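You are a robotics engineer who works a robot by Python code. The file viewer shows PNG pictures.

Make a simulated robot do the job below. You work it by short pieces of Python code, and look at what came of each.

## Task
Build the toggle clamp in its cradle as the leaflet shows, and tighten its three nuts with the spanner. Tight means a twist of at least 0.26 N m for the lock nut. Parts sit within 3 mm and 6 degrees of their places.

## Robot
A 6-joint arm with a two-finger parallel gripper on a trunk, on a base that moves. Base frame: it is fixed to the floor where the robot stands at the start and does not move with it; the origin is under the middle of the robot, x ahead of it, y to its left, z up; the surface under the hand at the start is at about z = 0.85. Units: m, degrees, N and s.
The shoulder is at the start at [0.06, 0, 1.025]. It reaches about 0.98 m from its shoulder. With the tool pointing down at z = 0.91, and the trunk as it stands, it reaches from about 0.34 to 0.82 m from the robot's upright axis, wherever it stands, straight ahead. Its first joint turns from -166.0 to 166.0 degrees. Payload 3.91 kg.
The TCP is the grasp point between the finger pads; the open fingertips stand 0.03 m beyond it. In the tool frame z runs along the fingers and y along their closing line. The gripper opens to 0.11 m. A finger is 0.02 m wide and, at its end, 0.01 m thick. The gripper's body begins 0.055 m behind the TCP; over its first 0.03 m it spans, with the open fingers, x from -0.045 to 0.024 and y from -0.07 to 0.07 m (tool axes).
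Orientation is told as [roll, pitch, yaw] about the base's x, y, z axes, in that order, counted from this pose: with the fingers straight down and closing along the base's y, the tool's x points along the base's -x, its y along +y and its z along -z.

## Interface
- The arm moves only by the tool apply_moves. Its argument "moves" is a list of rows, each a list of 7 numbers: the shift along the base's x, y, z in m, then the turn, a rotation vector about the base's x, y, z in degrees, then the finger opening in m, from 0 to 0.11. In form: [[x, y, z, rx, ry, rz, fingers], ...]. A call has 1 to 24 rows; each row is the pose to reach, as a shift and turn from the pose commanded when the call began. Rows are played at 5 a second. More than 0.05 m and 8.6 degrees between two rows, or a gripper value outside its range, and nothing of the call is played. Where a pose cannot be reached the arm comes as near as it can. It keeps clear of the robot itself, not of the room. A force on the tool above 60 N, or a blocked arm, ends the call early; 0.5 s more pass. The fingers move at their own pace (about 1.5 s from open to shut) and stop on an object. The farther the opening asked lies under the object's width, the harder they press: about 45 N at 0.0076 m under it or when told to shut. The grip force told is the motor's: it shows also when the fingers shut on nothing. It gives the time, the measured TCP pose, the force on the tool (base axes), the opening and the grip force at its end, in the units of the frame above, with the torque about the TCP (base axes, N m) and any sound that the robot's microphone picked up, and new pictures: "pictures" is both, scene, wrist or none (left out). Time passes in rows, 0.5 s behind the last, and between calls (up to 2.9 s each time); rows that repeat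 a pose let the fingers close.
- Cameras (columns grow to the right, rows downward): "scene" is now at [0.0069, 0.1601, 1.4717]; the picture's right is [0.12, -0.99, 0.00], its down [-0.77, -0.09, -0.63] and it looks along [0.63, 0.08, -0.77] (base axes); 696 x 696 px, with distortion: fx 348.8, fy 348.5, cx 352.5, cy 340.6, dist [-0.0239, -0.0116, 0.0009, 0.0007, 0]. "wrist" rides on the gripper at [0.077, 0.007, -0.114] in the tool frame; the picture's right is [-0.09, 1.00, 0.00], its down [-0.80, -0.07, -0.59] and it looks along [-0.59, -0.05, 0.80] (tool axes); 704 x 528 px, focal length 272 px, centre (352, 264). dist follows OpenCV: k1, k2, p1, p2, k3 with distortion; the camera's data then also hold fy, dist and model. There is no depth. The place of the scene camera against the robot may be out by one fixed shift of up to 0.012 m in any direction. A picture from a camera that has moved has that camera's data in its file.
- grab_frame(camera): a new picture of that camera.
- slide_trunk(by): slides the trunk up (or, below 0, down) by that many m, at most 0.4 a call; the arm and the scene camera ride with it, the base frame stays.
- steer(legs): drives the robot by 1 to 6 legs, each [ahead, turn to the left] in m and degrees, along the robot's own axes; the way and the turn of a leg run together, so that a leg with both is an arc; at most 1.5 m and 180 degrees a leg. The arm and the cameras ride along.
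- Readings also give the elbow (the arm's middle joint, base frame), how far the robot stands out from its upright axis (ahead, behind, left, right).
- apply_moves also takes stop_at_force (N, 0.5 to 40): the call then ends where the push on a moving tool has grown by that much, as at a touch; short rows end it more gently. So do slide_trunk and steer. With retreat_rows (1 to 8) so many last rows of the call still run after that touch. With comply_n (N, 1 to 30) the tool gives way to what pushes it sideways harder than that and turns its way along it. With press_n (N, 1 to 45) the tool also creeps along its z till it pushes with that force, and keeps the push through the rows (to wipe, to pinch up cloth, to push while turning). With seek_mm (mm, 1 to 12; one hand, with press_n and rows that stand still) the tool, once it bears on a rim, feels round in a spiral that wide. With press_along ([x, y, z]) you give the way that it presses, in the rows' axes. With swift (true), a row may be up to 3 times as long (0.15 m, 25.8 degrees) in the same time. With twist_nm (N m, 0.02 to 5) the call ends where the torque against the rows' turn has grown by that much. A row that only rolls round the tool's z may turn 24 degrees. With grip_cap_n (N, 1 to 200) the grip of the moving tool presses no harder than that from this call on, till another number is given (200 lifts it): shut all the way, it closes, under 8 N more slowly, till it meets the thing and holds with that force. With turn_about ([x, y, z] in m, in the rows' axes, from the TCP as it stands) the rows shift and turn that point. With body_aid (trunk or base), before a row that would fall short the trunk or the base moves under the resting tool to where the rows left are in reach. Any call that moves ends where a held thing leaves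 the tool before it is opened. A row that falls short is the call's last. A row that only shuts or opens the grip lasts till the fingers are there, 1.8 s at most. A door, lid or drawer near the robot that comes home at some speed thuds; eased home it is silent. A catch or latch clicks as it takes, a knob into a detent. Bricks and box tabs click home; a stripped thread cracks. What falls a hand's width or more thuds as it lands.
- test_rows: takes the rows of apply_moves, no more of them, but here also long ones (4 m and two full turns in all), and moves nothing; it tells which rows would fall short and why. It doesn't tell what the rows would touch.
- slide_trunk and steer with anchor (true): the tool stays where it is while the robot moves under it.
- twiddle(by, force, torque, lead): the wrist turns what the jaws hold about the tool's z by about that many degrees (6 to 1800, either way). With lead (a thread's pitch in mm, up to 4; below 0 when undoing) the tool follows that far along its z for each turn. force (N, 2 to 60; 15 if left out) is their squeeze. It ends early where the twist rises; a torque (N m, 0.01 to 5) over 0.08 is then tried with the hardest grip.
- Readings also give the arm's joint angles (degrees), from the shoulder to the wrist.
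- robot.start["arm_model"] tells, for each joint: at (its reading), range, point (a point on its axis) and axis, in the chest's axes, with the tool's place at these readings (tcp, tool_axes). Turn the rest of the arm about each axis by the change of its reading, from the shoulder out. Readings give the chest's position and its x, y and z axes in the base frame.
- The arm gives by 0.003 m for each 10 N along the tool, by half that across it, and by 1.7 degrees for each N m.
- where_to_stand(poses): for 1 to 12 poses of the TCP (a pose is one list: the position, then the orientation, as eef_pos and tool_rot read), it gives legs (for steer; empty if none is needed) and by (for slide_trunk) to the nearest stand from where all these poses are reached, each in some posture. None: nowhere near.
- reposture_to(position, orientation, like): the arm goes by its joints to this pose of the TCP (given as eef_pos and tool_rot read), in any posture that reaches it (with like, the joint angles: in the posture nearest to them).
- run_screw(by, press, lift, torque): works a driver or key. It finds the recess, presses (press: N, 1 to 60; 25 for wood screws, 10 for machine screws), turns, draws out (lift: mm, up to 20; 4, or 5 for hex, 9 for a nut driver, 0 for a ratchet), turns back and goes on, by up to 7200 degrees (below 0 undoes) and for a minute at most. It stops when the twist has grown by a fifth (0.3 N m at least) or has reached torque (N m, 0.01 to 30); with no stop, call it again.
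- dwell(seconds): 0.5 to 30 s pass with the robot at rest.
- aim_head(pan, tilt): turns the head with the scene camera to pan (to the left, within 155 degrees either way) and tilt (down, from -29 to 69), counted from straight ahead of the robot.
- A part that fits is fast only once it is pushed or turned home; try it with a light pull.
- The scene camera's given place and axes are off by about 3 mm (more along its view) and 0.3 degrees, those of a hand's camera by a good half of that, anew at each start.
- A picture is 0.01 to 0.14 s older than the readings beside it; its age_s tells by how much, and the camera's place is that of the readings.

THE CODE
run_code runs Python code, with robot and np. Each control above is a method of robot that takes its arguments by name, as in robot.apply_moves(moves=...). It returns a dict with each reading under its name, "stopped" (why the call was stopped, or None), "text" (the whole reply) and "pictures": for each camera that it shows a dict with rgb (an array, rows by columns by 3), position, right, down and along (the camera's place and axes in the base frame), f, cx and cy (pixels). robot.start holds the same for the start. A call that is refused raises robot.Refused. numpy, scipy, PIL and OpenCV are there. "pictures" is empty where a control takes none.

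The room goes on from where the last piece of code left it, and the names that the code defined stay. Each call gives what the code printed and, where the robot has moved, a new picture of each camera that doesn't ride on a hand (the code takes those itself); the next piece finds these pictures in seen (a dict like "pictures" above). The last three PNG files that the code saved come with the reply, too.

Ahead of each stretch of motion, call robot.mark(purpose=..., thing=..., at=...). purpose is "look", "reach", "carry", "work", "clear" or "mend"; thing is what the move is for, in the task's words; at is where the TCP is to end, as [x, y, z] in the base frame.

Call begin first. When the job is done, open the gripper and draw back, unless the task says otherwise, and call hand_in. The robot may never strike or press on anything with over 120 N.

Request:
begin()

```text
The code runs in /workdir/runs/start0.
t: 0.0
eef_pos: [0.4118, 0.1234, 1.1358]
tool_rot: [-0.1, 0.0, 0.1]
force: [-0.4, -0.1, -0.2]
torque: [-0.01, 0.02, -0.01]
finger_gap: 0.1101
finger_force: 0.1
joint angles: [-19.4, -3.9, 0.0, 113.2, 0.0, 70.7, 19.4]
elbow: [0.0694, 0.0054, 1.4251]
trunk travel left (down, up): [-0.45, 0.16]
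robot x, y, heading: [0.0025, -0.0045, -0.1]
stands out: [0.461, 0.26, 0.263, 0.263]
chest position: [-0.0005, 0.0005, 1.0242]
chest axes: [[1.0, 0.0, 0.0], [0.0, 1.0, 0.0], [0.0, 0.0, 1.0]]
head pan, tilt: [6.9, 50.7]
at 0 s; pictures: scene
```

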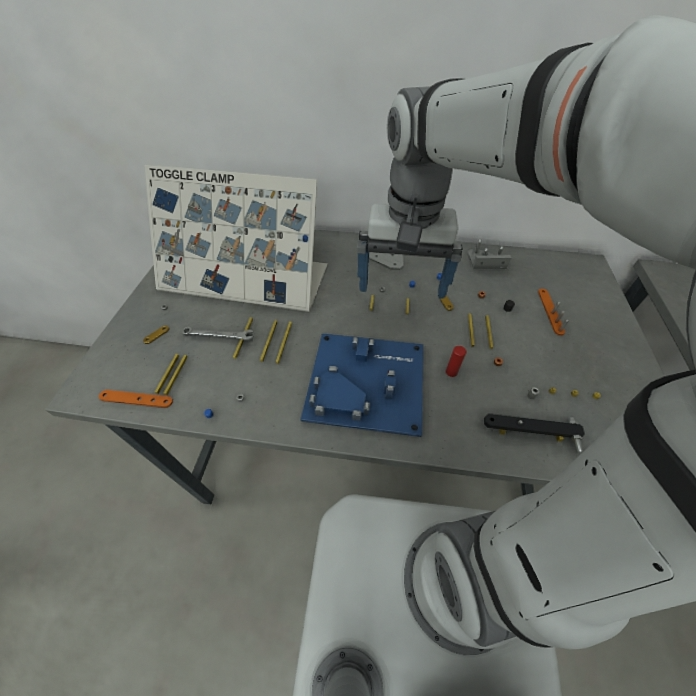

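```python
from PIL import Image
import cv2
print(robot.start.keys())
print(robot.start['arm_model'])
s=robot.grab_frame(camera='scene'); w=robot.grab_frame(camera='wrist')
print(s['text']); print(w['text'])
S=s['pictures']['scene']; W=w['pictures']['wrist']
print({k:v for k,v in S.items() if k!='rgb'})
print({k:v for k,v in W.items() if k!='rgb'})
Image.fromarray(W['rgb']).resize((1408,1056),Image.LANCZOS).save('w.png')
Image.fromarray(S['rgb']).crop((130,150,340,320)).resize((1260,1020),Image.LANCZOS).save('leaf.png')
Image.fromarray(S['rgb']).crop((40,220,680,480)).resize((1920,780),Image.LANCZOS).save('tab.png')
```

```text
dict_keys(['stopped', 'text', 't', 'eef_pos', 'tool_rot', 'force', 'torque', 'finger_gap', 'finger_force', 'joint angles', 'elbow', 'trunk travel left (down, up)', 'robot x, y, heading', 'stands out', 'chest position', 'chest axes', 'head pan, tilt', 'pictures', 'arm_model'])
{'at': [-19.4, -3.88, 0.0, 113.2, 0.0, 70.68, 19.4], 'range': [[-164.0, 164.0], [-84.0, 118.0], [0.0, 0.0], [2.0, 147.0], [-164.0, 164.0], [-115.0, 115.0], [-172.0, 172.0]], 'point': [[0.06, 0.0, -0.1598], [0.06, 0.0, 0.0002], [0.0523, -0.0027, 0.1199], [0.07, 0.0035, 0.4018], [0.1872, 0.0448, 0.3983], [0.4111, 0.1236, 0.3151], [0.4111, 0.1236, 0.2451]], 'axis': [[0.0, 0.0, -1.0], [-0.3322, 0.9432, 0.0], [0.0, 0.0, 0.0], [-0.3322, 0.9432, 0.0], [0.8901, 0.3135, -0.3309], [-0.3322, 0.9432, 0.0], [0.0, 0.0, -1.0]], 'slides': [False, False, False, False, False, False, False], 'tcp': [0.4111, 0.1236, 0.1101], 'tool_axes': [[-1.0, 0.0, 0.0], [0.0, 1.0, 0.0], [0.0, 0.0, -1.0]]}
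taken
taken
{'position': array([0.0069, 0.1601, 1.4717]), 'right': array([ 0.1199, -0.9928,  0.    ]), 'down': array([-0.7686, -0.0928, -0.6329]), 'along': array([ 0.6283,  0.0758, -0.7742]), 'f': 348.8, 'cx': 352.5, 'cy': 340.6, 'fy': 348.5, 'dist': array([-0.0239, -0.0116,  0.0009,  0.0007,  0.    ]), 'model': 'radial', 'age_s': 0.025}
{'position': array([0.3352, 0.1311, 1.2487]), 'right': array([ 0.0871,  0.9962, -0.0011]), 'down': array([ 0.8019, -0.0695,  0.5935]), 'along': array([ 0.5912, -0.0526, -0.8048]), 'f': 272.0, 'cx': 352.0, 'cy': 264.0, 'age_s': 0.03}
at 0 s; pictures: w.png, leaf.png, tab.png
```

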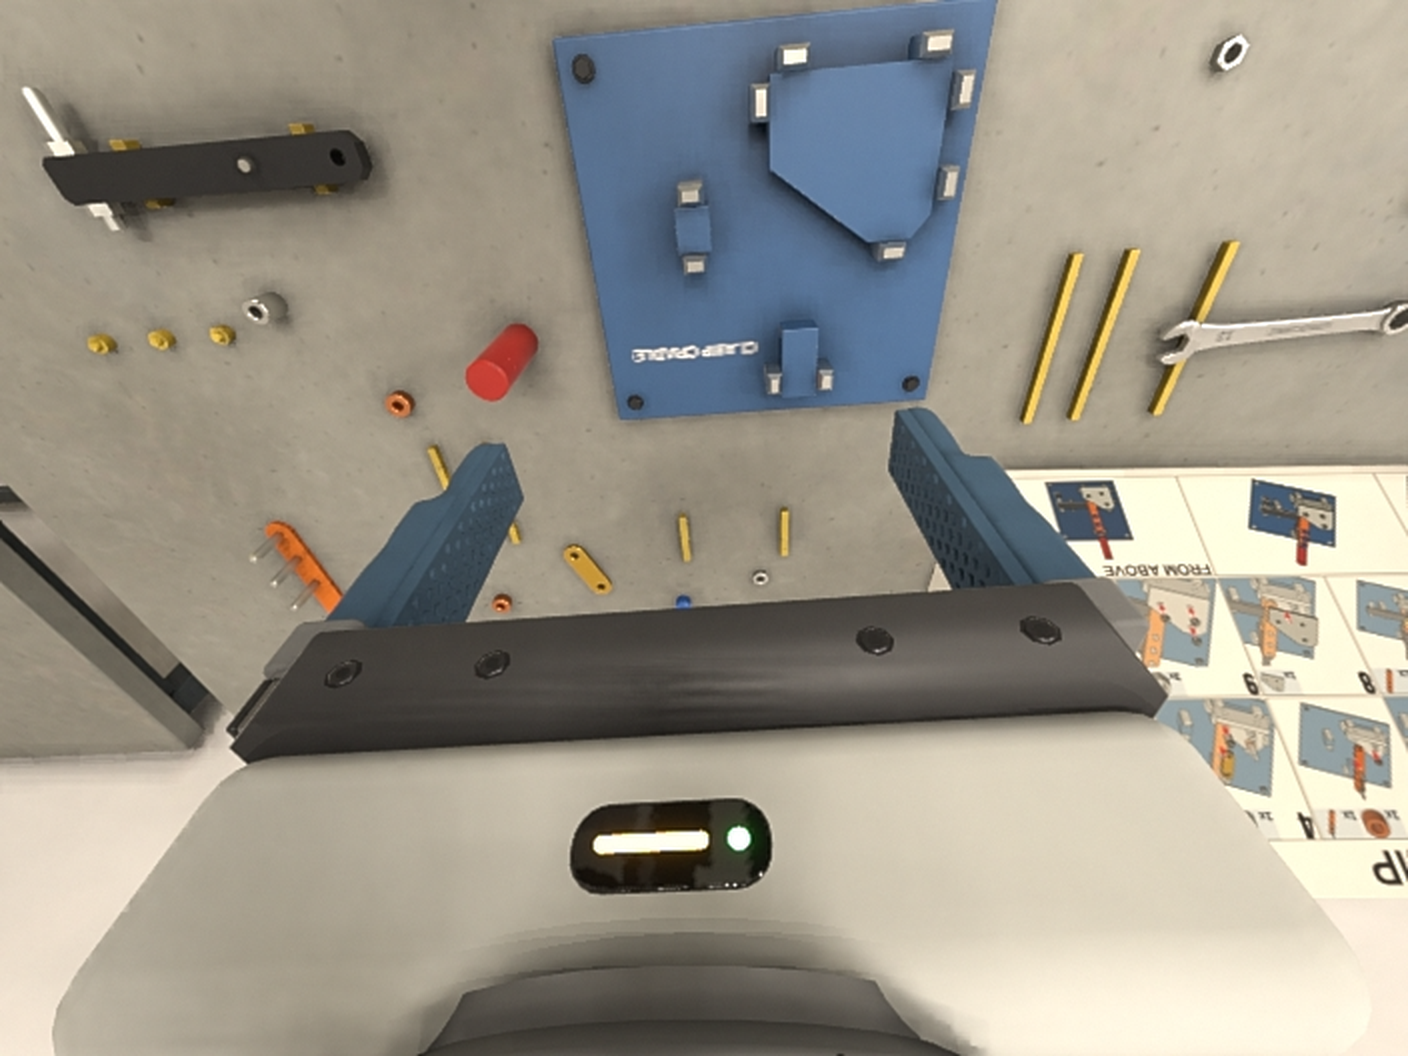

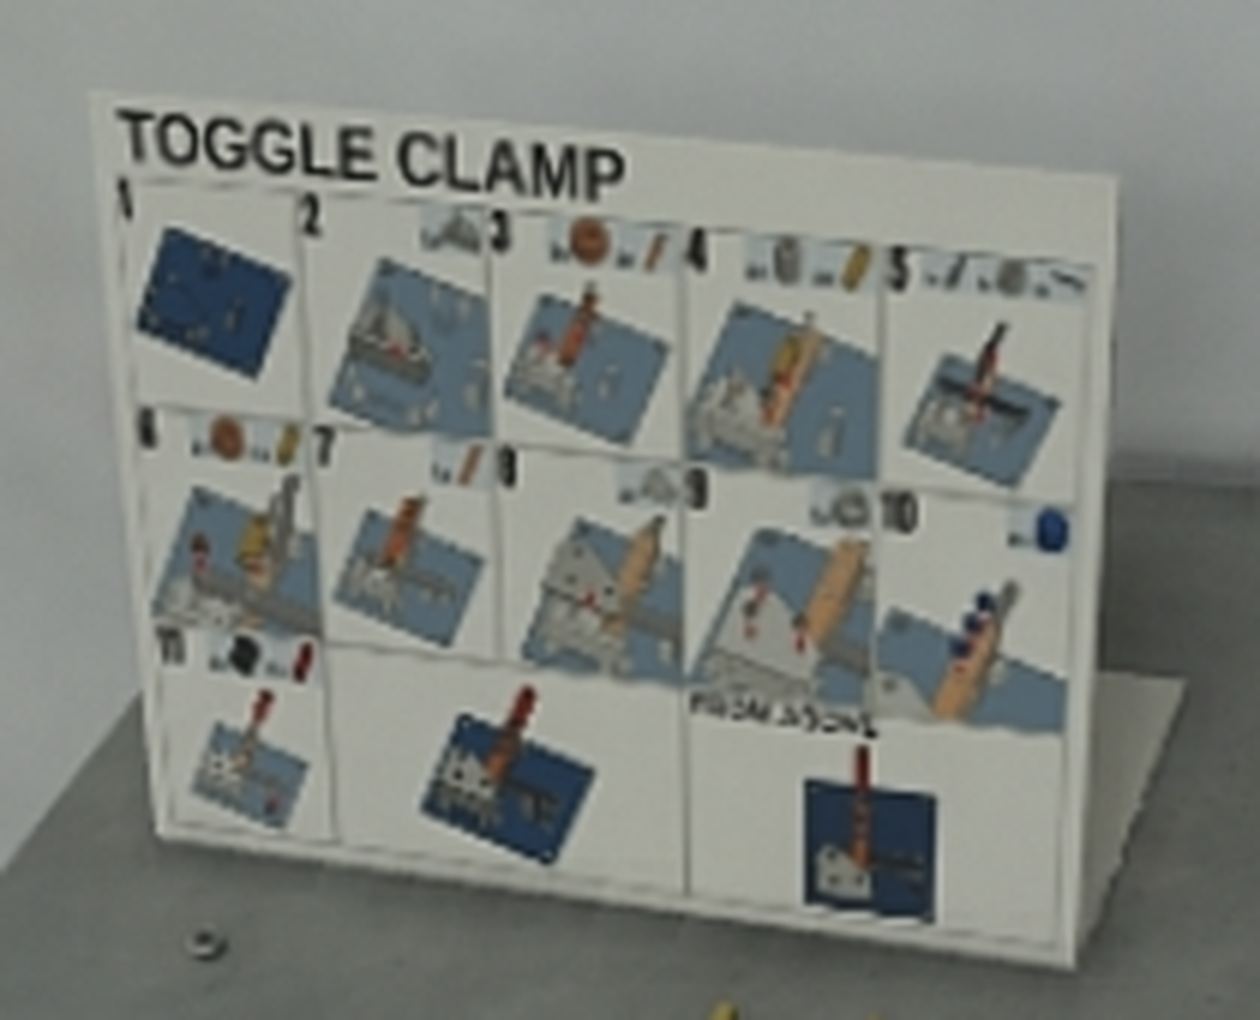

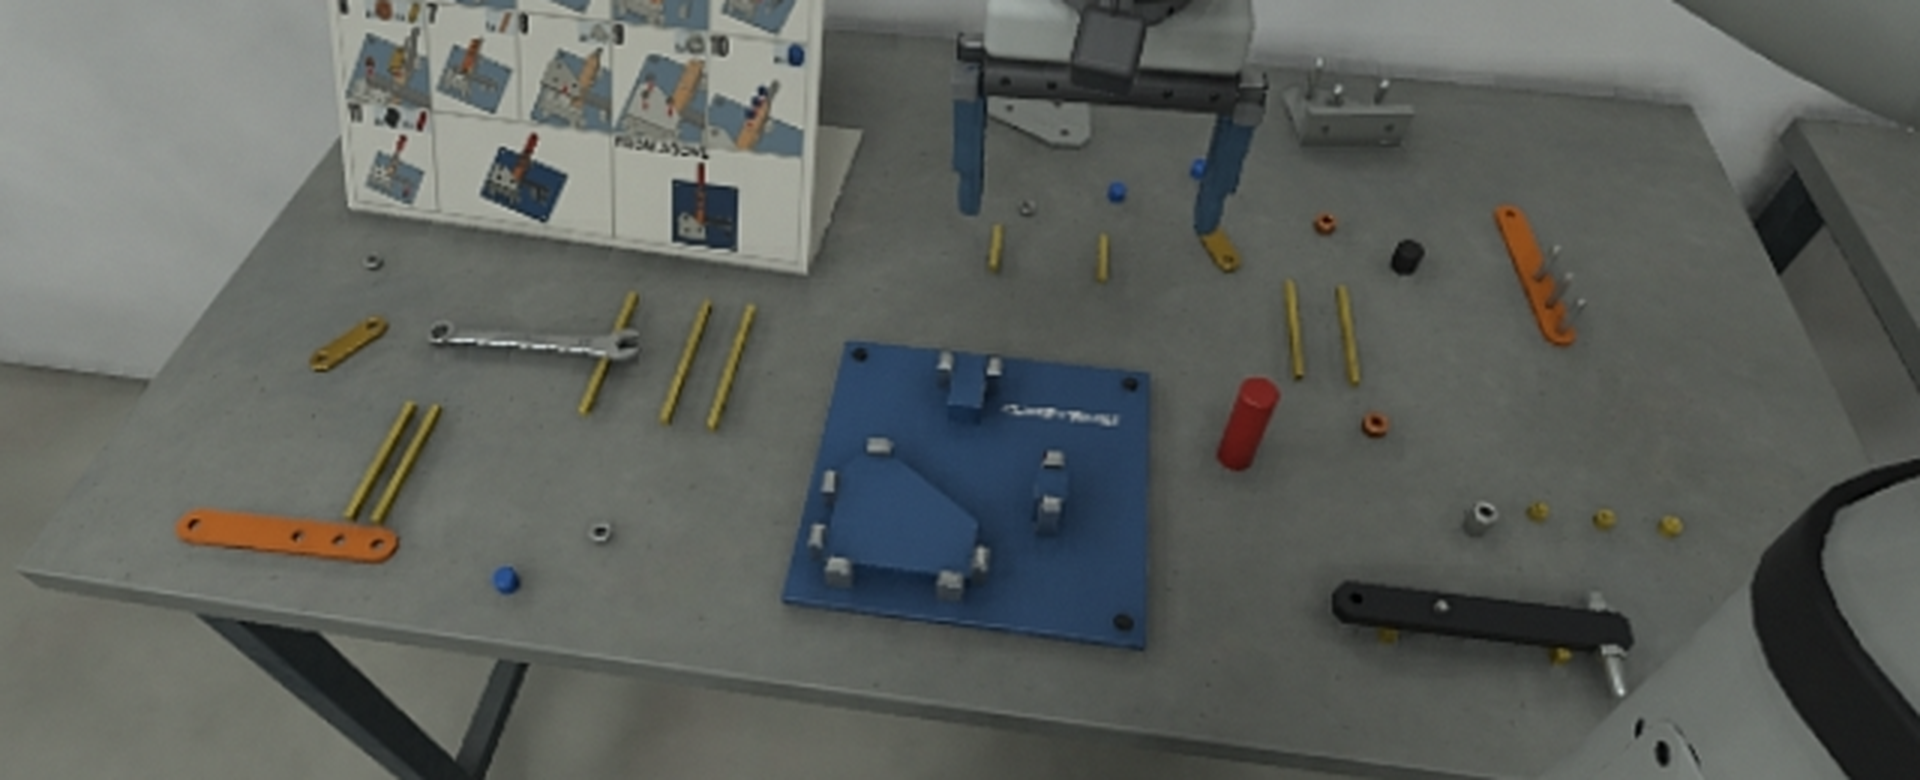

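```python
from scipy.spatial.transform import Rotation as Rot
import pickle
def camR(C): return np.array([C['right'],C['down'],C['along']])
def Kof(C): return np.array([[C['f'],0,C['cx']],[0,C.get('fy',C['f']),C['cy']],[0,0,1.]])
def ray(C,u,v):
    d=C.get('dist',None)
    if d is not None:
        p=cv2.undistortPoints(np.array([[[u,v]]],float),Kof(C),np.array(d,float))[0,0]
    else: p=np.array([(u-C['cx'])/C['f'],(v-C['cy'])/C['f']])
    r=camR(C).T@np.array([p[0],p[1],1.]); return r/np.linalg.norm(r)
def bp(C,u,v,z=0.85):
    r=ray(C,u,v); o=np.array(C['position']); return o+r*(z-o[2])/r[2]
def proj(C,P):
    P=np.atleast_2d(np.array(P,float)); q=(P-C['position'])@camR(C).T
    d=C.get('dist',None)
    if d is None: d=np.zeros(5)
    x=q[:,0]/q[:,2]; y=q[:,1]/q[:,2]; r2=x*x+y*y
    k=1+d[0]*r2+d[1]*r2*r2+d[4]*r2**3
    xd=x*k+2*d[2]*x*y+d[3]*(r2+2*x*x); yd=y*k+d[2]*(r2+2*y*y)+2*d[3]*x*y
    return np.stack([C['f']*xd+C['cx'],C.get('fy',C['f'])*yd+C['cy']],1)
def tri(obs):
    A=np.zeros((3,3)); b=np.zeros(3)
    for C,u,v in obs:
        r=ray(C,u,v); M=np.eye(3)-np.outer(r,r); A+=M; b+=M@C['position']
    P=np.linalg.solve(A,b)
    return P,[np.round(proj(C,P)[0]-[u,v],1) for C,u,v in obs]
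def grab(cam='wrist',n=6):
    fr=[robot.grab_frame(camera=cam)['pictures'][cam] for i in range(n)]
    C=dict(fr[-1]); C['rgb']=np.clip(np.mean([f['rgb'].astype(float) for f in fr],0)+.5,0,255).astype(np.uint8); return C
def ortho(C,x0,x1,y0,y1,z,res=0.0005):
    # image: up = +x, left = +y
    xs=np.arange(x1,x0,-res); ys=np.arange(y1,y0,-res)
    X,Y=np.meshgrid(xs,ys,indexing='ij')
    uv=proj(C,np.stack([X.ravel(),Y.ravel(),np.full(X.size,z)],1)).reshape(*X.shape,2).astype(np.float32)
    return cv2.remap(C['rgb'],uv[...,0],uv[...,1],cv2.INTER_CUBIC)
def grid(img,x0,x1,y0,y1,res,step=0.05,col=(255,255,0),alpha=0.35):
    o=img.copy(); g=img.copy()
    for x in np.arange(np.ceil(x0/step-1e-6)*step,x1,step):
        r=int(round((x1-x)/res)); cv2.line(g,(0,r),(img.shape[1],r),col,1)
    for y in np.arange(np.ceil(y0/step-1e-6)*step,y1,step):
        c=int(round((y1-y)/res)); cv2.line(g,(c,0),(c,img.shape[0]),col,1)
    o=cv2.addWeighted(g,alpha,o,1-alpha,0)
    for x in np.arange(np.ceil(x0/step-1e-6)*step,x1,step):
        r=int(round((x1-x)/res)); cv2.putText(o,'%.3f'%x,(2,r-2),0,0.45,col,1)
    for y in np.arange(np.ceil(y0/step-1e-6)*step,y1,step):
        c=int(round((y1-y)/res)); cv2.putText(o,'%.3f'%y,(c+2,12),0,0.45,col,1)
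    return o
S0=grab('scene',12); W0=grab('wrist',12)
o=ortho(S0,0.25,0.92,-0.5,0.75,0.85,0.0007)
Image.fromarray(grid(cv2.convertScaleAbs(o,alpha=1.5),0.25,0.92,-0.5,0.75,0.0007)).save('o.png')
o=ortho(W0,0.25,0.92,-0.5,0.75,0.85,0.0007)
Image.fromarray(grid(o,0.25,0.92,-0.5,0.75,0.0007)).save('o2.png')
print(bp(S0,156.5,289.5),bp(S0,309,311))
for a,b in [((326,338.5),(455.5,191.5)),((416.6,348),(317.7,201)),((414,427.3),(291.7,34.3)),((240,397.5),(615,26))]:
    print(tri([(S0,*a),(W0,*b)]))
```

```text
[0.6232325  0.75761145 0.85      ] [0.59261444 0.33928805 0.85      ]
(array([0.50799021, 0.27869477, 0.84895055]), [array([1.6, 1.2]), array([2.7, 1.3])])
(array([0.49299812, 0.07145089, 0.86957048]), [array([ 2.6, -0.2]), array([ 3.6, -0.9])])
(array([0.3042604 , 0.07465033, 0.86833996]), [array([ 3.3, -0. ]), array([ 5.6, -1. ])])
(array([0.32911583, 0.4238382 , 0.85604057]), [array([1.6, 1.5]), array([4. , 1.5])])
at 0 s; pictures: o.png, o2.png
```

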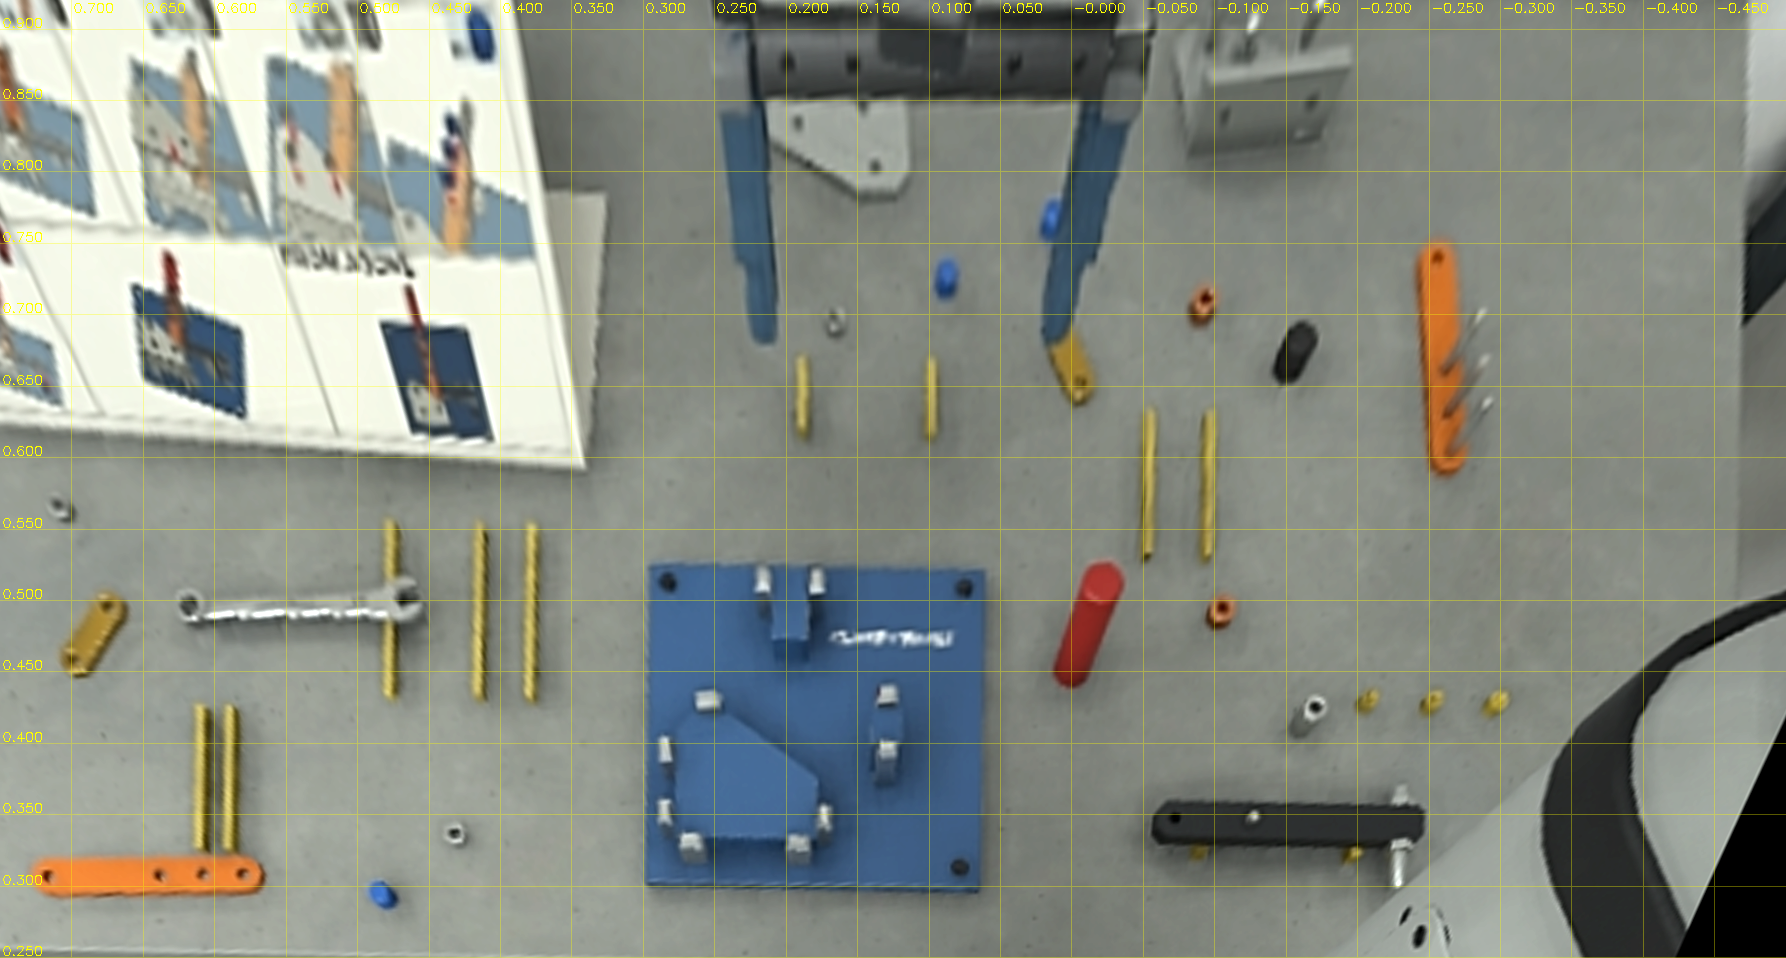

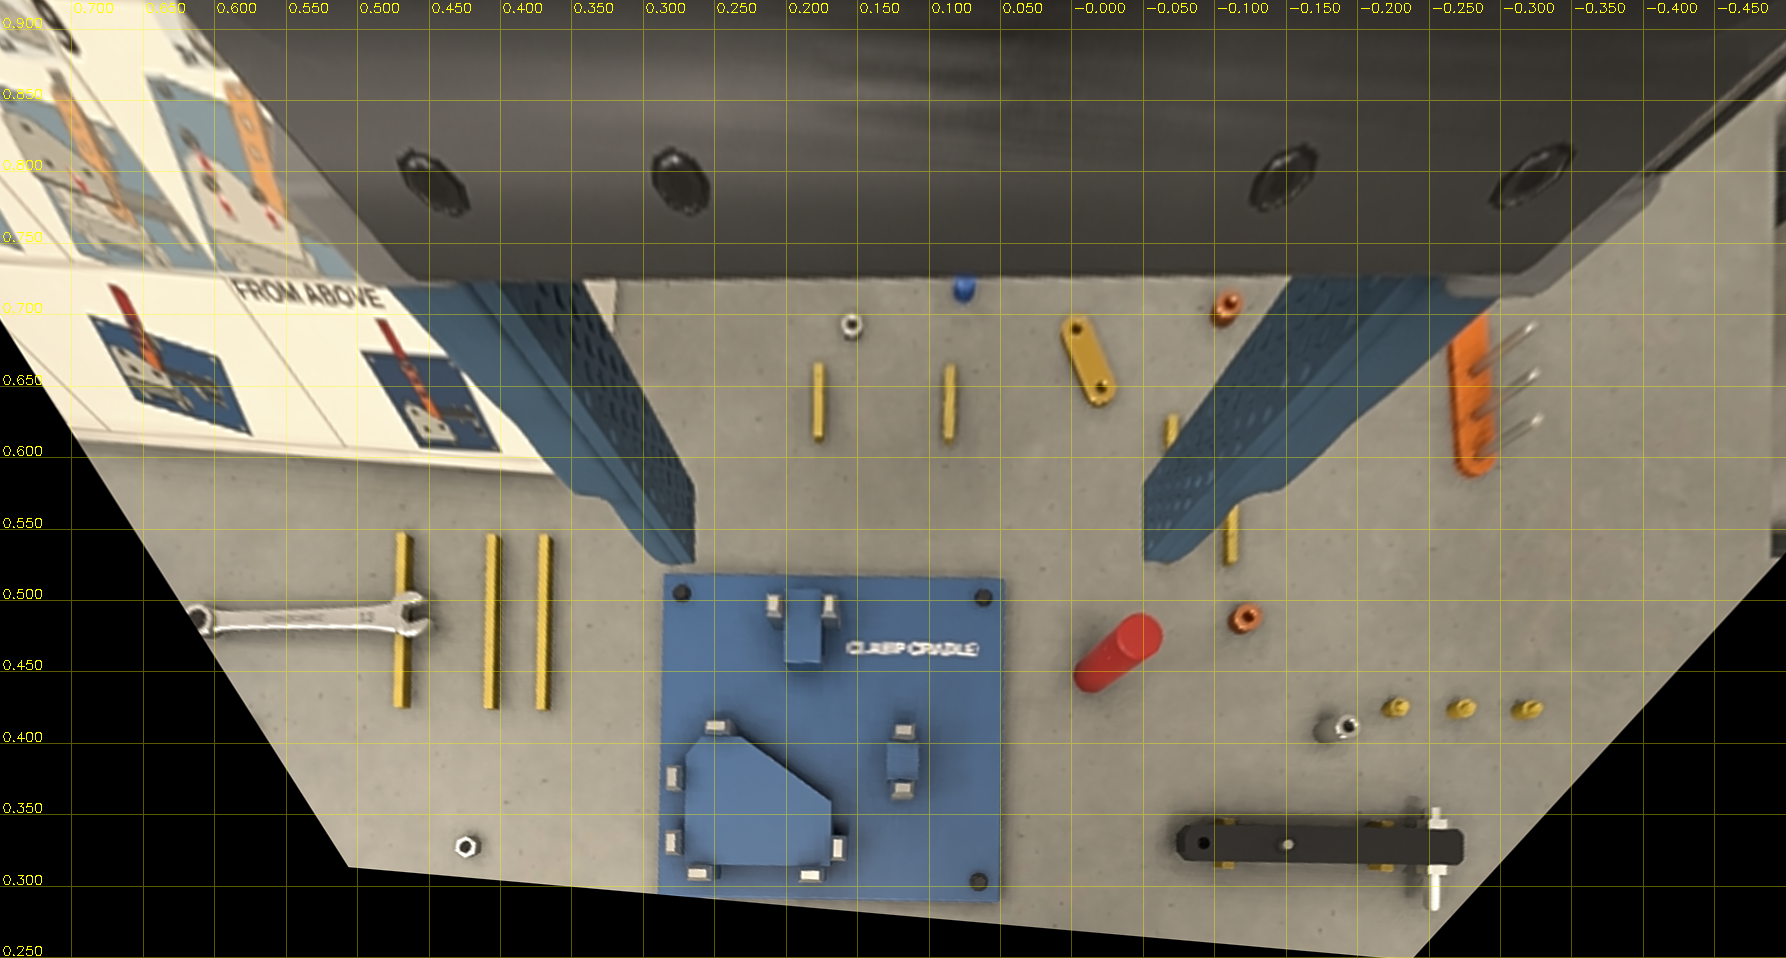

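```python
from scipy.optimize import least_squares
A=bp(S0,156.5,289.5);B=bp(S0,309,311)
e=(B-A)/np.linalg.norm(B-A); nh=np.cross([0,0,1],e)
def f(p):
    up=np.cos(p[1])*np.array([0,0,1])+np.sin(p[1])*nh
    return (proj(S0,[A+p[0]*up,B+p[0]*up])-np.array([[145,165],[316.3,179.3]])).ravel()
r=least_squares(f,[0.3,0.2]); print(r.x,np.degrees(r.x[1]),r.fun,nh)
up=np.cos(r.x[1])*np.array([0,0,1])+np.sin(r.x[1])*nh
off=np.array([-0.005,-0.012,0])
LA,LB,Lup,Lh=A+off,B+off,up,r.x[0]
print(LA,LB,LA+Lh*up,LB+Lh*up)
R0=np.diag([-1.,1,-1])
def RM(roll=0,pitch=0,yaw=0): return Rot.from_euler('xyz',[roll,pitch,yaw],degrees=True).as_matrix()@R0
def RPY(R): return Rot.from_matrix(R@R0.T).as_euler('xyz',degrees=True)
st=robot.start
Rt=RM(*st['tool_rot']); 
print(Rt.T@(W0['position']-st['eef_pos']), (camR(W0)@Rt))
print([m for m in dir(robot) if not m.startswith('_')])
```

```text
[0.30075404 0.52395616] 30.02047685241453 [-0.05429925  0.25627619  0.10945517 -0.22697512] [ 0.99733216 -0.07299704  0.        ]
[0.6182325  0.74561145 0.85      ] [0.58761444 0.32728805 0.85      ] [0.76830116 0.73462758 1.11040688] [0.73768311 0.31630418 1.11040688]
[ 0.07658644  0.00763662 -0.1129135 ] [[-8.88385635e-02  9.96046867e-01 -6.38429824e-04]
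 [-8.01777478e-01 -7.19352174e-02 -5.93375353e-01]
 [-5.91107295e-01 -5.22270361e-02  8.04892379e-01]]
['Refused', 'start']
at 0 s; pictures: none, as the robot has not moved
```

```python
class G: pass
g=G(); g.p=np.array([0.4111,0.1236,1.1351]); g.R=RM(0,0,0); g.f=0.11; g.last=None; g.log=[]
def rv(R): return Rot.from_matrix(R).as_rotvec(degrees=True)
def Rv(v): return Rot.from_rotvec(v,degrees=True).as_matrix()
def plan(wps,v=0.2,w=35.,blend=0.04,acc=0.5,start=None):
    """wps: list of (p,R,f); returns list of (p,R,f) rows on a rounded, eased path"""
    pts=[start or (g.p,g.R,g.f)]
    for p,R,f in wps:
        q=pts[-1]; pts.append((q[0] if p is None else np.array(p,float),q[1] if R is None else R,q[2] if f is None else f))
    dt=0.002; P=[pts[0][0]];Q=[Rot.from_matrix(pts[0][1]).as_quat()];F=[pts[0][2]]
    for a,b in zip(pts[:-1],pts[1:]):
        d=rv(b[1]@a[1].T); T=max(np.linalg.norm(b[0]-a[0])/v,np.linalg.norm(d)/w,0.02); n=int(np.ceil(T/dt))
        s=np.arange(1,n+1)/n
        qq=(Rot.from_rotvec(np.outer(s,d),degrees=True)*Rot.from_matrix(a[1])).as_quat()
        for i in range(n):
            P.append(a[0]+s[i]*(b[0]-a[0])); q=qq[i]; Q.append(q if q@Q[-1]>0 else -q); F.append(a[2]+s[i]*(b[2]-a[2]))
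    X=np.c_[np.array(P),np.array(Q),np.array(F)]
    k=max(int(min(acc,2*blend/v if len(pts)>2 else acc)/dt),1)
    Xp=np.r_[np.repeat(X[:1],k,0),X,np.repeat(X[-1:],k,0)]
    cs=np.cumsum(np.r_[np.zeros((1,8)),Xp],0); Y=(cs[k:]-cs[:-k])/k
    n=max(int(np.ceil((len(Y)-1)*dt/0.2)),1); idx=np.round(np.linspace(0,len(Y)-1,n+1)[1:]).astype(int)
    out=[(Y[i,:3],Rot.from_quat(Y[i,3:7]).as_matrix(),float(np.clip(Y[i,7],0,0.11))) for i in idx]
    out[-1]=pts[-1]
    return out
def torows(rows): return [[*map(float,p-g.p),*map(float,rv(R@g.R.T)),float(f)] for p,R,f in rows]
def brief(r):
    print('t',r['t'],'pos',r['eef_pos'],'rot',r['tool_rot'],'F',r['force'],'T',r['torque'],'gap',r['finger_gap'],'gf',r['finger_force'],'stop',r['stopped'])
    known=('t:','eef_pos','tool_rot','force:','torque:','finger_','joint angles','elbow','trunk travel','robot x','stands out','chest','head pan')
    ex=[l for l in r['text'].split('\n') if l.strip() and not l.startswith(known)]
    if ex: print('   ',' | '.join(ex))
def sync(r=None):
    r=r or g.last; g.p=np.array(r['eef_pos']); g.R=RM(*r['tool_rot'])
def play(rows,quiet=False,**kw):
    nch=int(np.ceil(len(rows)/24)); sz=int(np.ceil(len(rows)/nch))
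    for i in range(0,len(rows),sz):
        ch=rows[i:i+sz]; r=robot.apply_moves(moves=torows(ch),**kw); g.last=r
        g.p,g.R,g.f=np.array(ch[-1][0]),ch[-1][1],ch[-1][2]
        g.log.append((g.p.copy(),g.R.copy(),g.f,{k:v for k,v in r.items() if k!='pictures'}))
        if r['stopped'] or 'press_n' in kw or 'comply_n' in kw: sync(r)
        if r['stopped']: break
    if not quiet or r['stopped']: brief(r)
    return r
def go(wps,v=0.2,w=35.,blend=0.04,acc=0.5,hold=0,quiet=False,**kw):
    rows=plan(wps,v,w,blend,acc); rows+= [rows[-1]]*hold
    return play(rows,quiet,**kw)
def test(wps):
    pts=[]; q=(g.p,g.R,g.f)
    for p,R,f in wps:
        q=(q[0] if p is None else np.array(p,float),q[1] if R is None else R,q[2] if f is None else f); pts.append(q)
    r=robot.test_rows(moves=torows(pts)); print(r['text']); return r
CAMP=np.array([0.0766,0.0076,-0.1129])
def leafpose(h,d,yoff,pitch,yaw):
    c=(LA+LB)/2+h*Lup+d*np.cross(e,Lup)*np.sign(np.cross(e,Lup)[2])+np.array([0,yoff,0])
    R=RM(0,-pitch,yaw); return c-R@CAMP,R
p1,R1=leafpose(0.23,0.2,-0.03,45,3); p2,R2=leafpose(0.10,0.2,-0.03,45,3)
print(p1,p2,R1[:,2])
test([(p1,R1,None),(p2,R2,None)])
for nm,ps in {'bracket':[[0.84,-0.14,0.885,0,0,0]],'nutL':[[0.555,0.695,0.882,0,0,0]],'link':[[0.47,0.675,0.882,0,0,0]],'all':[[0.84,-0.14,0.885,0,0,0],[0.555,0.695,0.882,0,0,0],[0.34,0.2,0.92,0,0,0]]}.items():
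    print(nm,robot.where_to_stand(poses=ps)['text'])
```

```text
[0.67919117 0.51011401 1.12353865] [0.61432445 0.51486175 1.01097858] [ 0.70613772  0.03700711 -0.70710678]
every row is in reach
bracket legs: [[0.225, 0.0]]
by: -0.1
nutL legs: [[0.0, 56.3], [0.2704, 0.0], [0.0, -56.3]]
by: -0.1
link legs: [[0.0, -90.0], [-0.225, 0.0], [0.0, 90.0]]
by: 0.0
all legs: [[0.0, 18.4], [0.2372, 0.0], [0.0, -18.4]]
by: -0.2
at 0 s; pictures: scene
```

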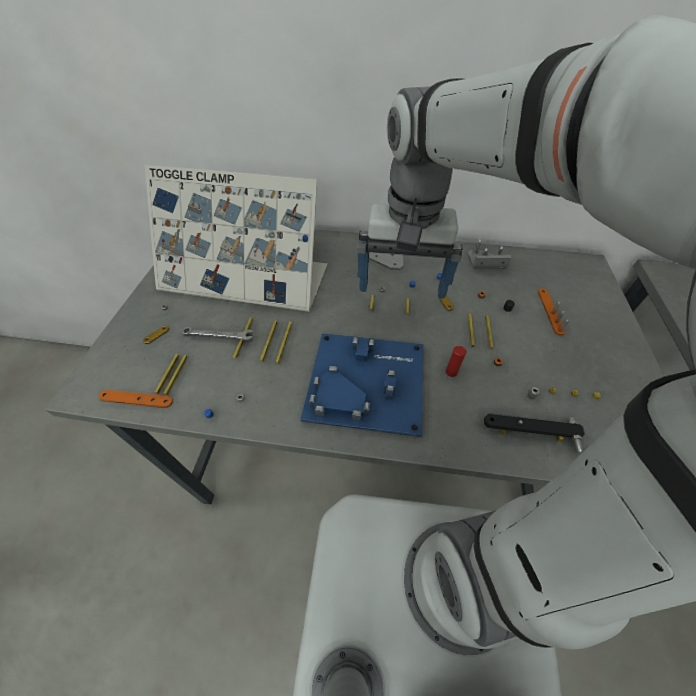

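```python
robot.mark(purpose='look',thing='leaflet',at=list(map(float,p1)))
go([(p1,R1,0.11)],v=0.22)
L1=grab('wrist',10); S1=grab('scene',10)
def planeview(C,O,ex,ey,a0,a1,b0,b1,res):
    a=np.arange(a0,a1,res); b=np.arange(b1,b0,-res); Bm,Am=np.meshgrid(b,a,indexing='ij')
    P=O+Am.ravel()[:,None]*ex+Bm.ravel()[:,None]*ey
    uv=proj(C,P).reshape(*Am.shape,2).astype(np.float32)
    return cv2.remap(C['rgb'],uv[...,0],uv[...,1],cv2.INTER_LANCZOS4)
Image.fromarray(L1['rgb'][::-1,::-1]).resize((1408,1056),Image.LANCZOS).save('w.png')
Image.fromarray(planeview(L1,LA,e,Lup,0,0.43,0.12,0.31,0.00022)).save('leaf.png')
o=ortho(S1,0.25,0.95,-0.5,0.45,0.85,0.0007)
Image.fromarray(grid(cv2.convertScaleAbs(o,alpha=1.5),0.25,0.95,-0.5,0.45,0.0007)).save('o.png')
```

```text
t 3.3 pos [0.6799, 0.5095, 1.1234] rot [0.1, -45.1, 2.6] F [0.6, 0.0, -0.6] T [0.0, 0.02, -0.01] gap 0.1101 gf 0.1 stop None
    joints allow a turn about the tool's z of: [110.0, -230.0]
at 3 s; pictures: scene, w.png, leaf.png, o.png
```

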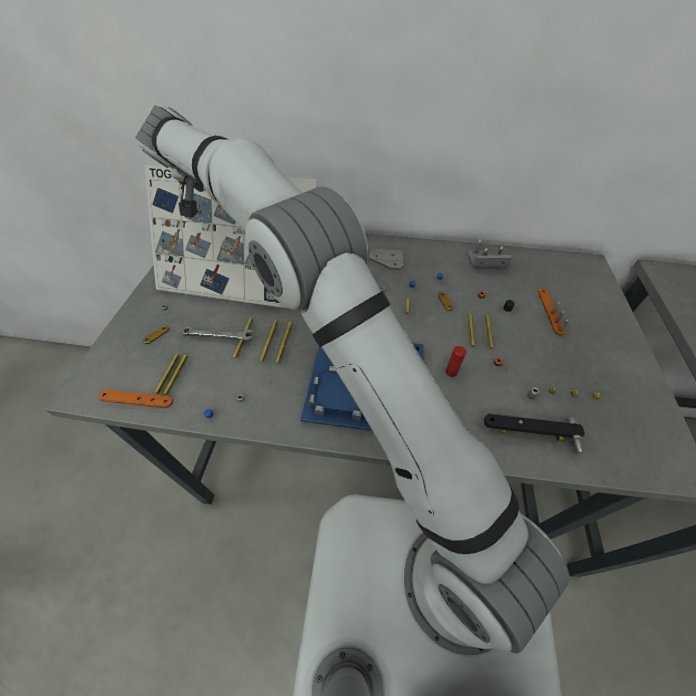

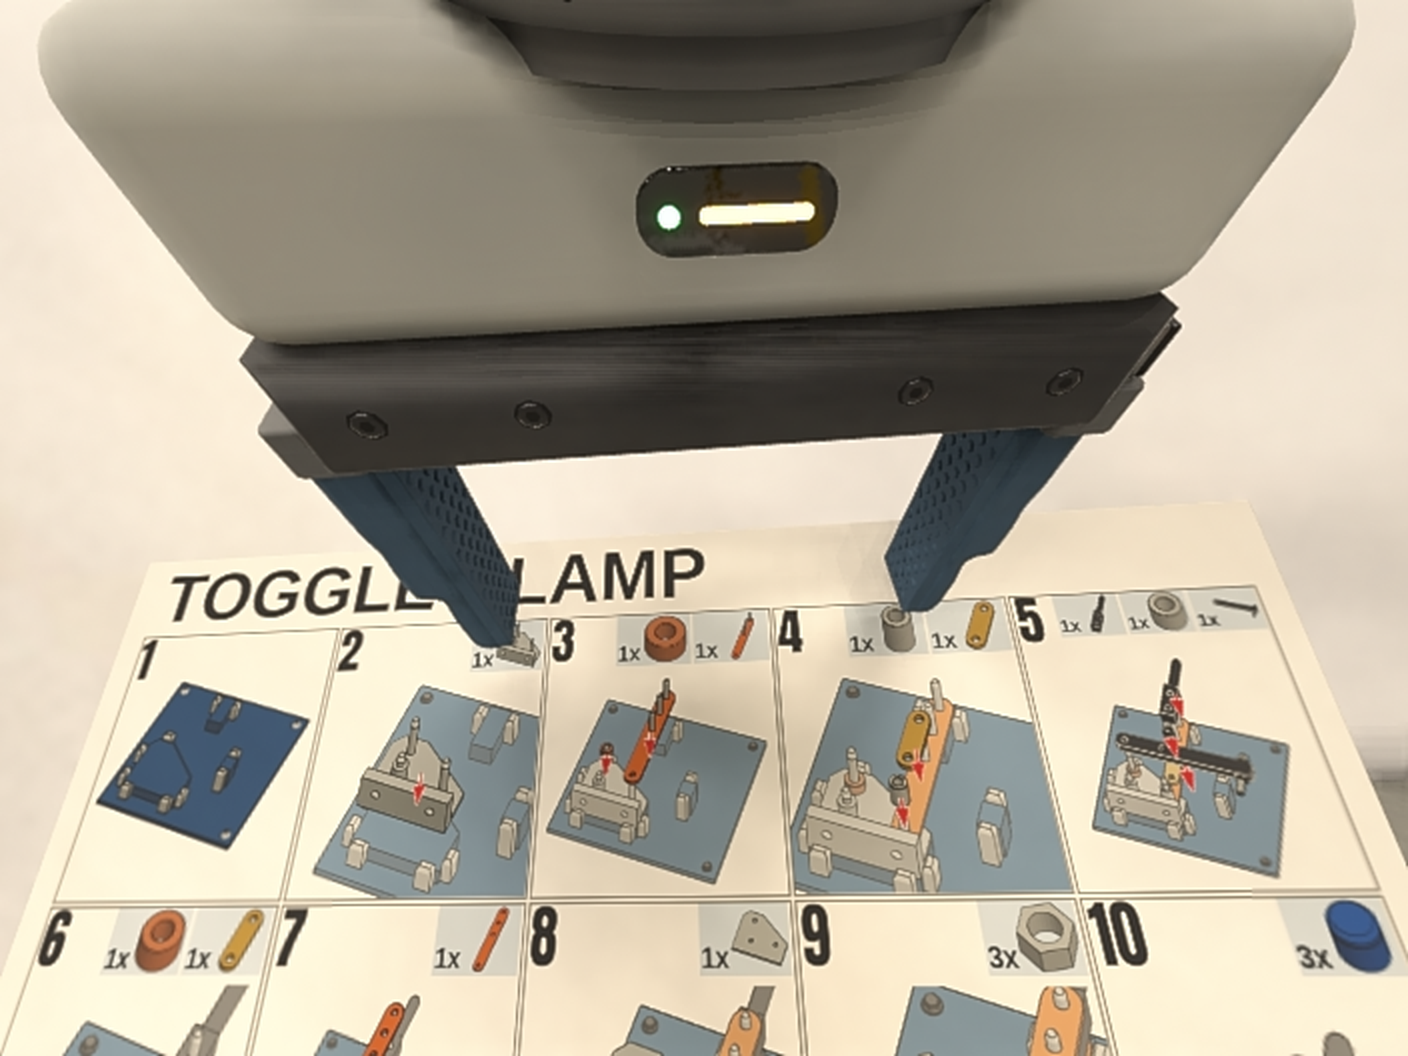

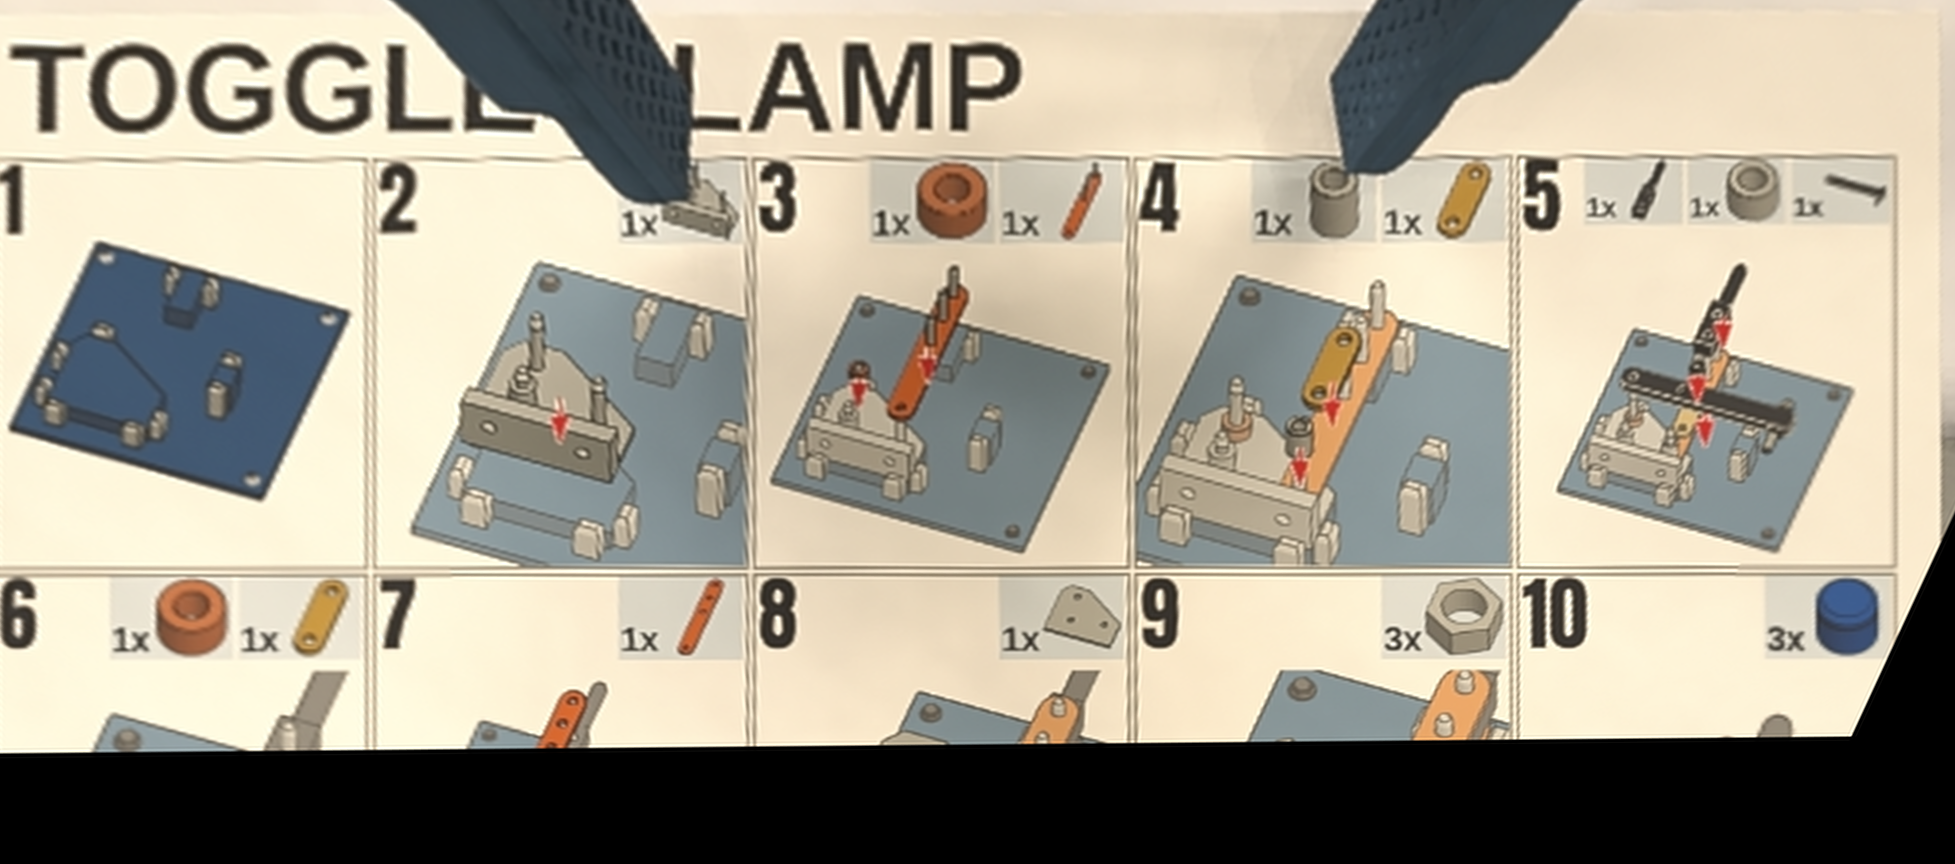

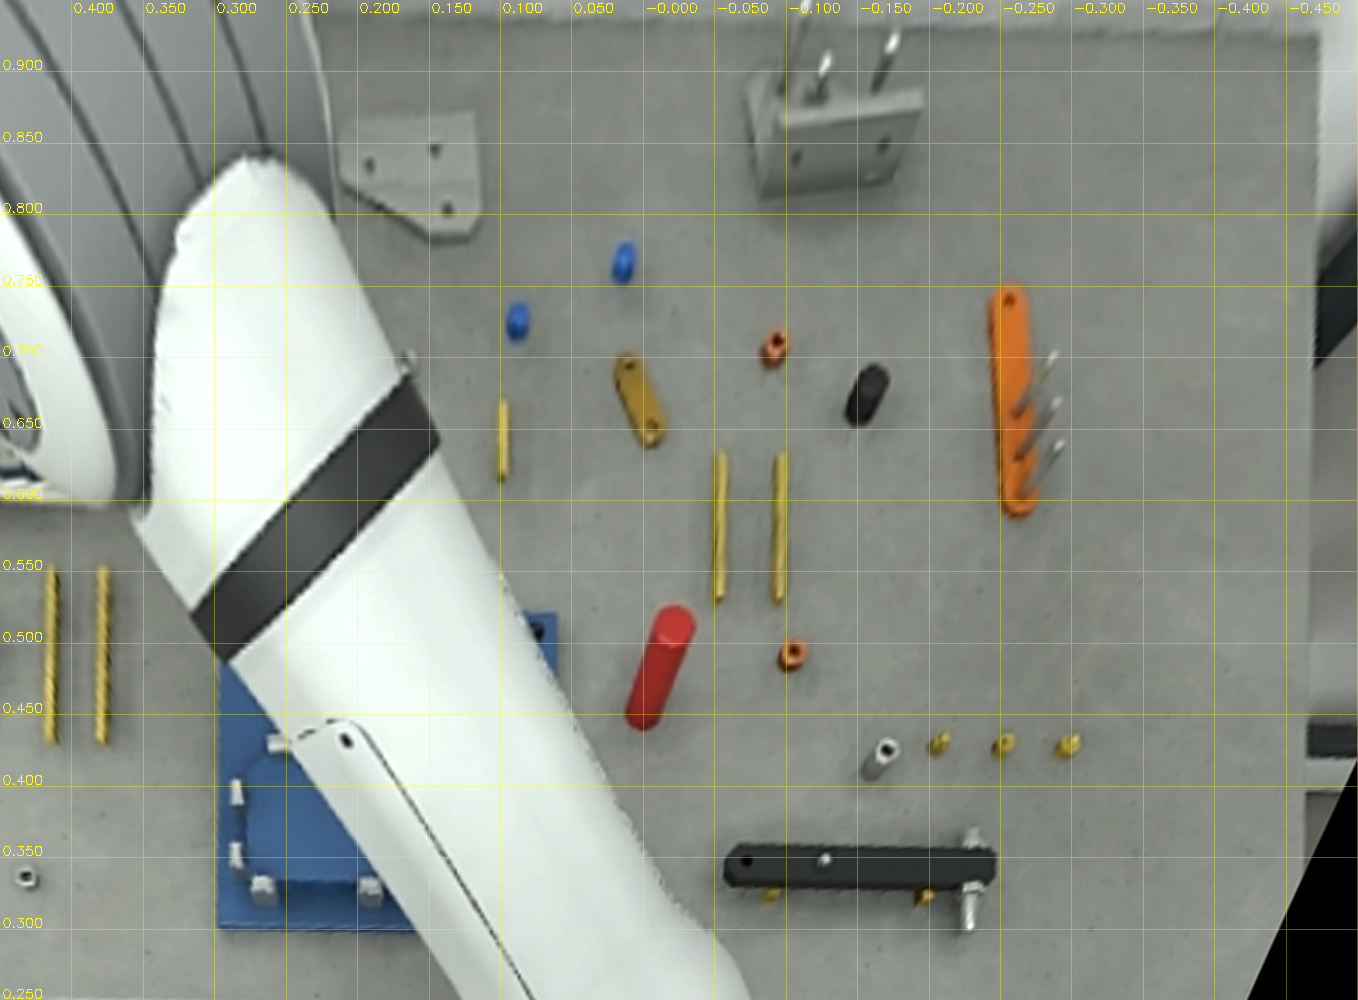

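```python
Image.fromarray(planeview(L1,LA,e,Lup,0.08,0.25,0.18,0.28,0.0001)).save('a.png')
Image.fromarray(planeview(L1,LA,e,Lup,0.25,0.42,0.18,0.28,0.0001)).save('b.png')
Image.fromarray(planeview(L1,LA,e,Lup,0.335,0.42,0.185,0.28,0.00007)).save('c.png')
```

```text
at 3 s; pictures: a.png, b.png, c.png
```

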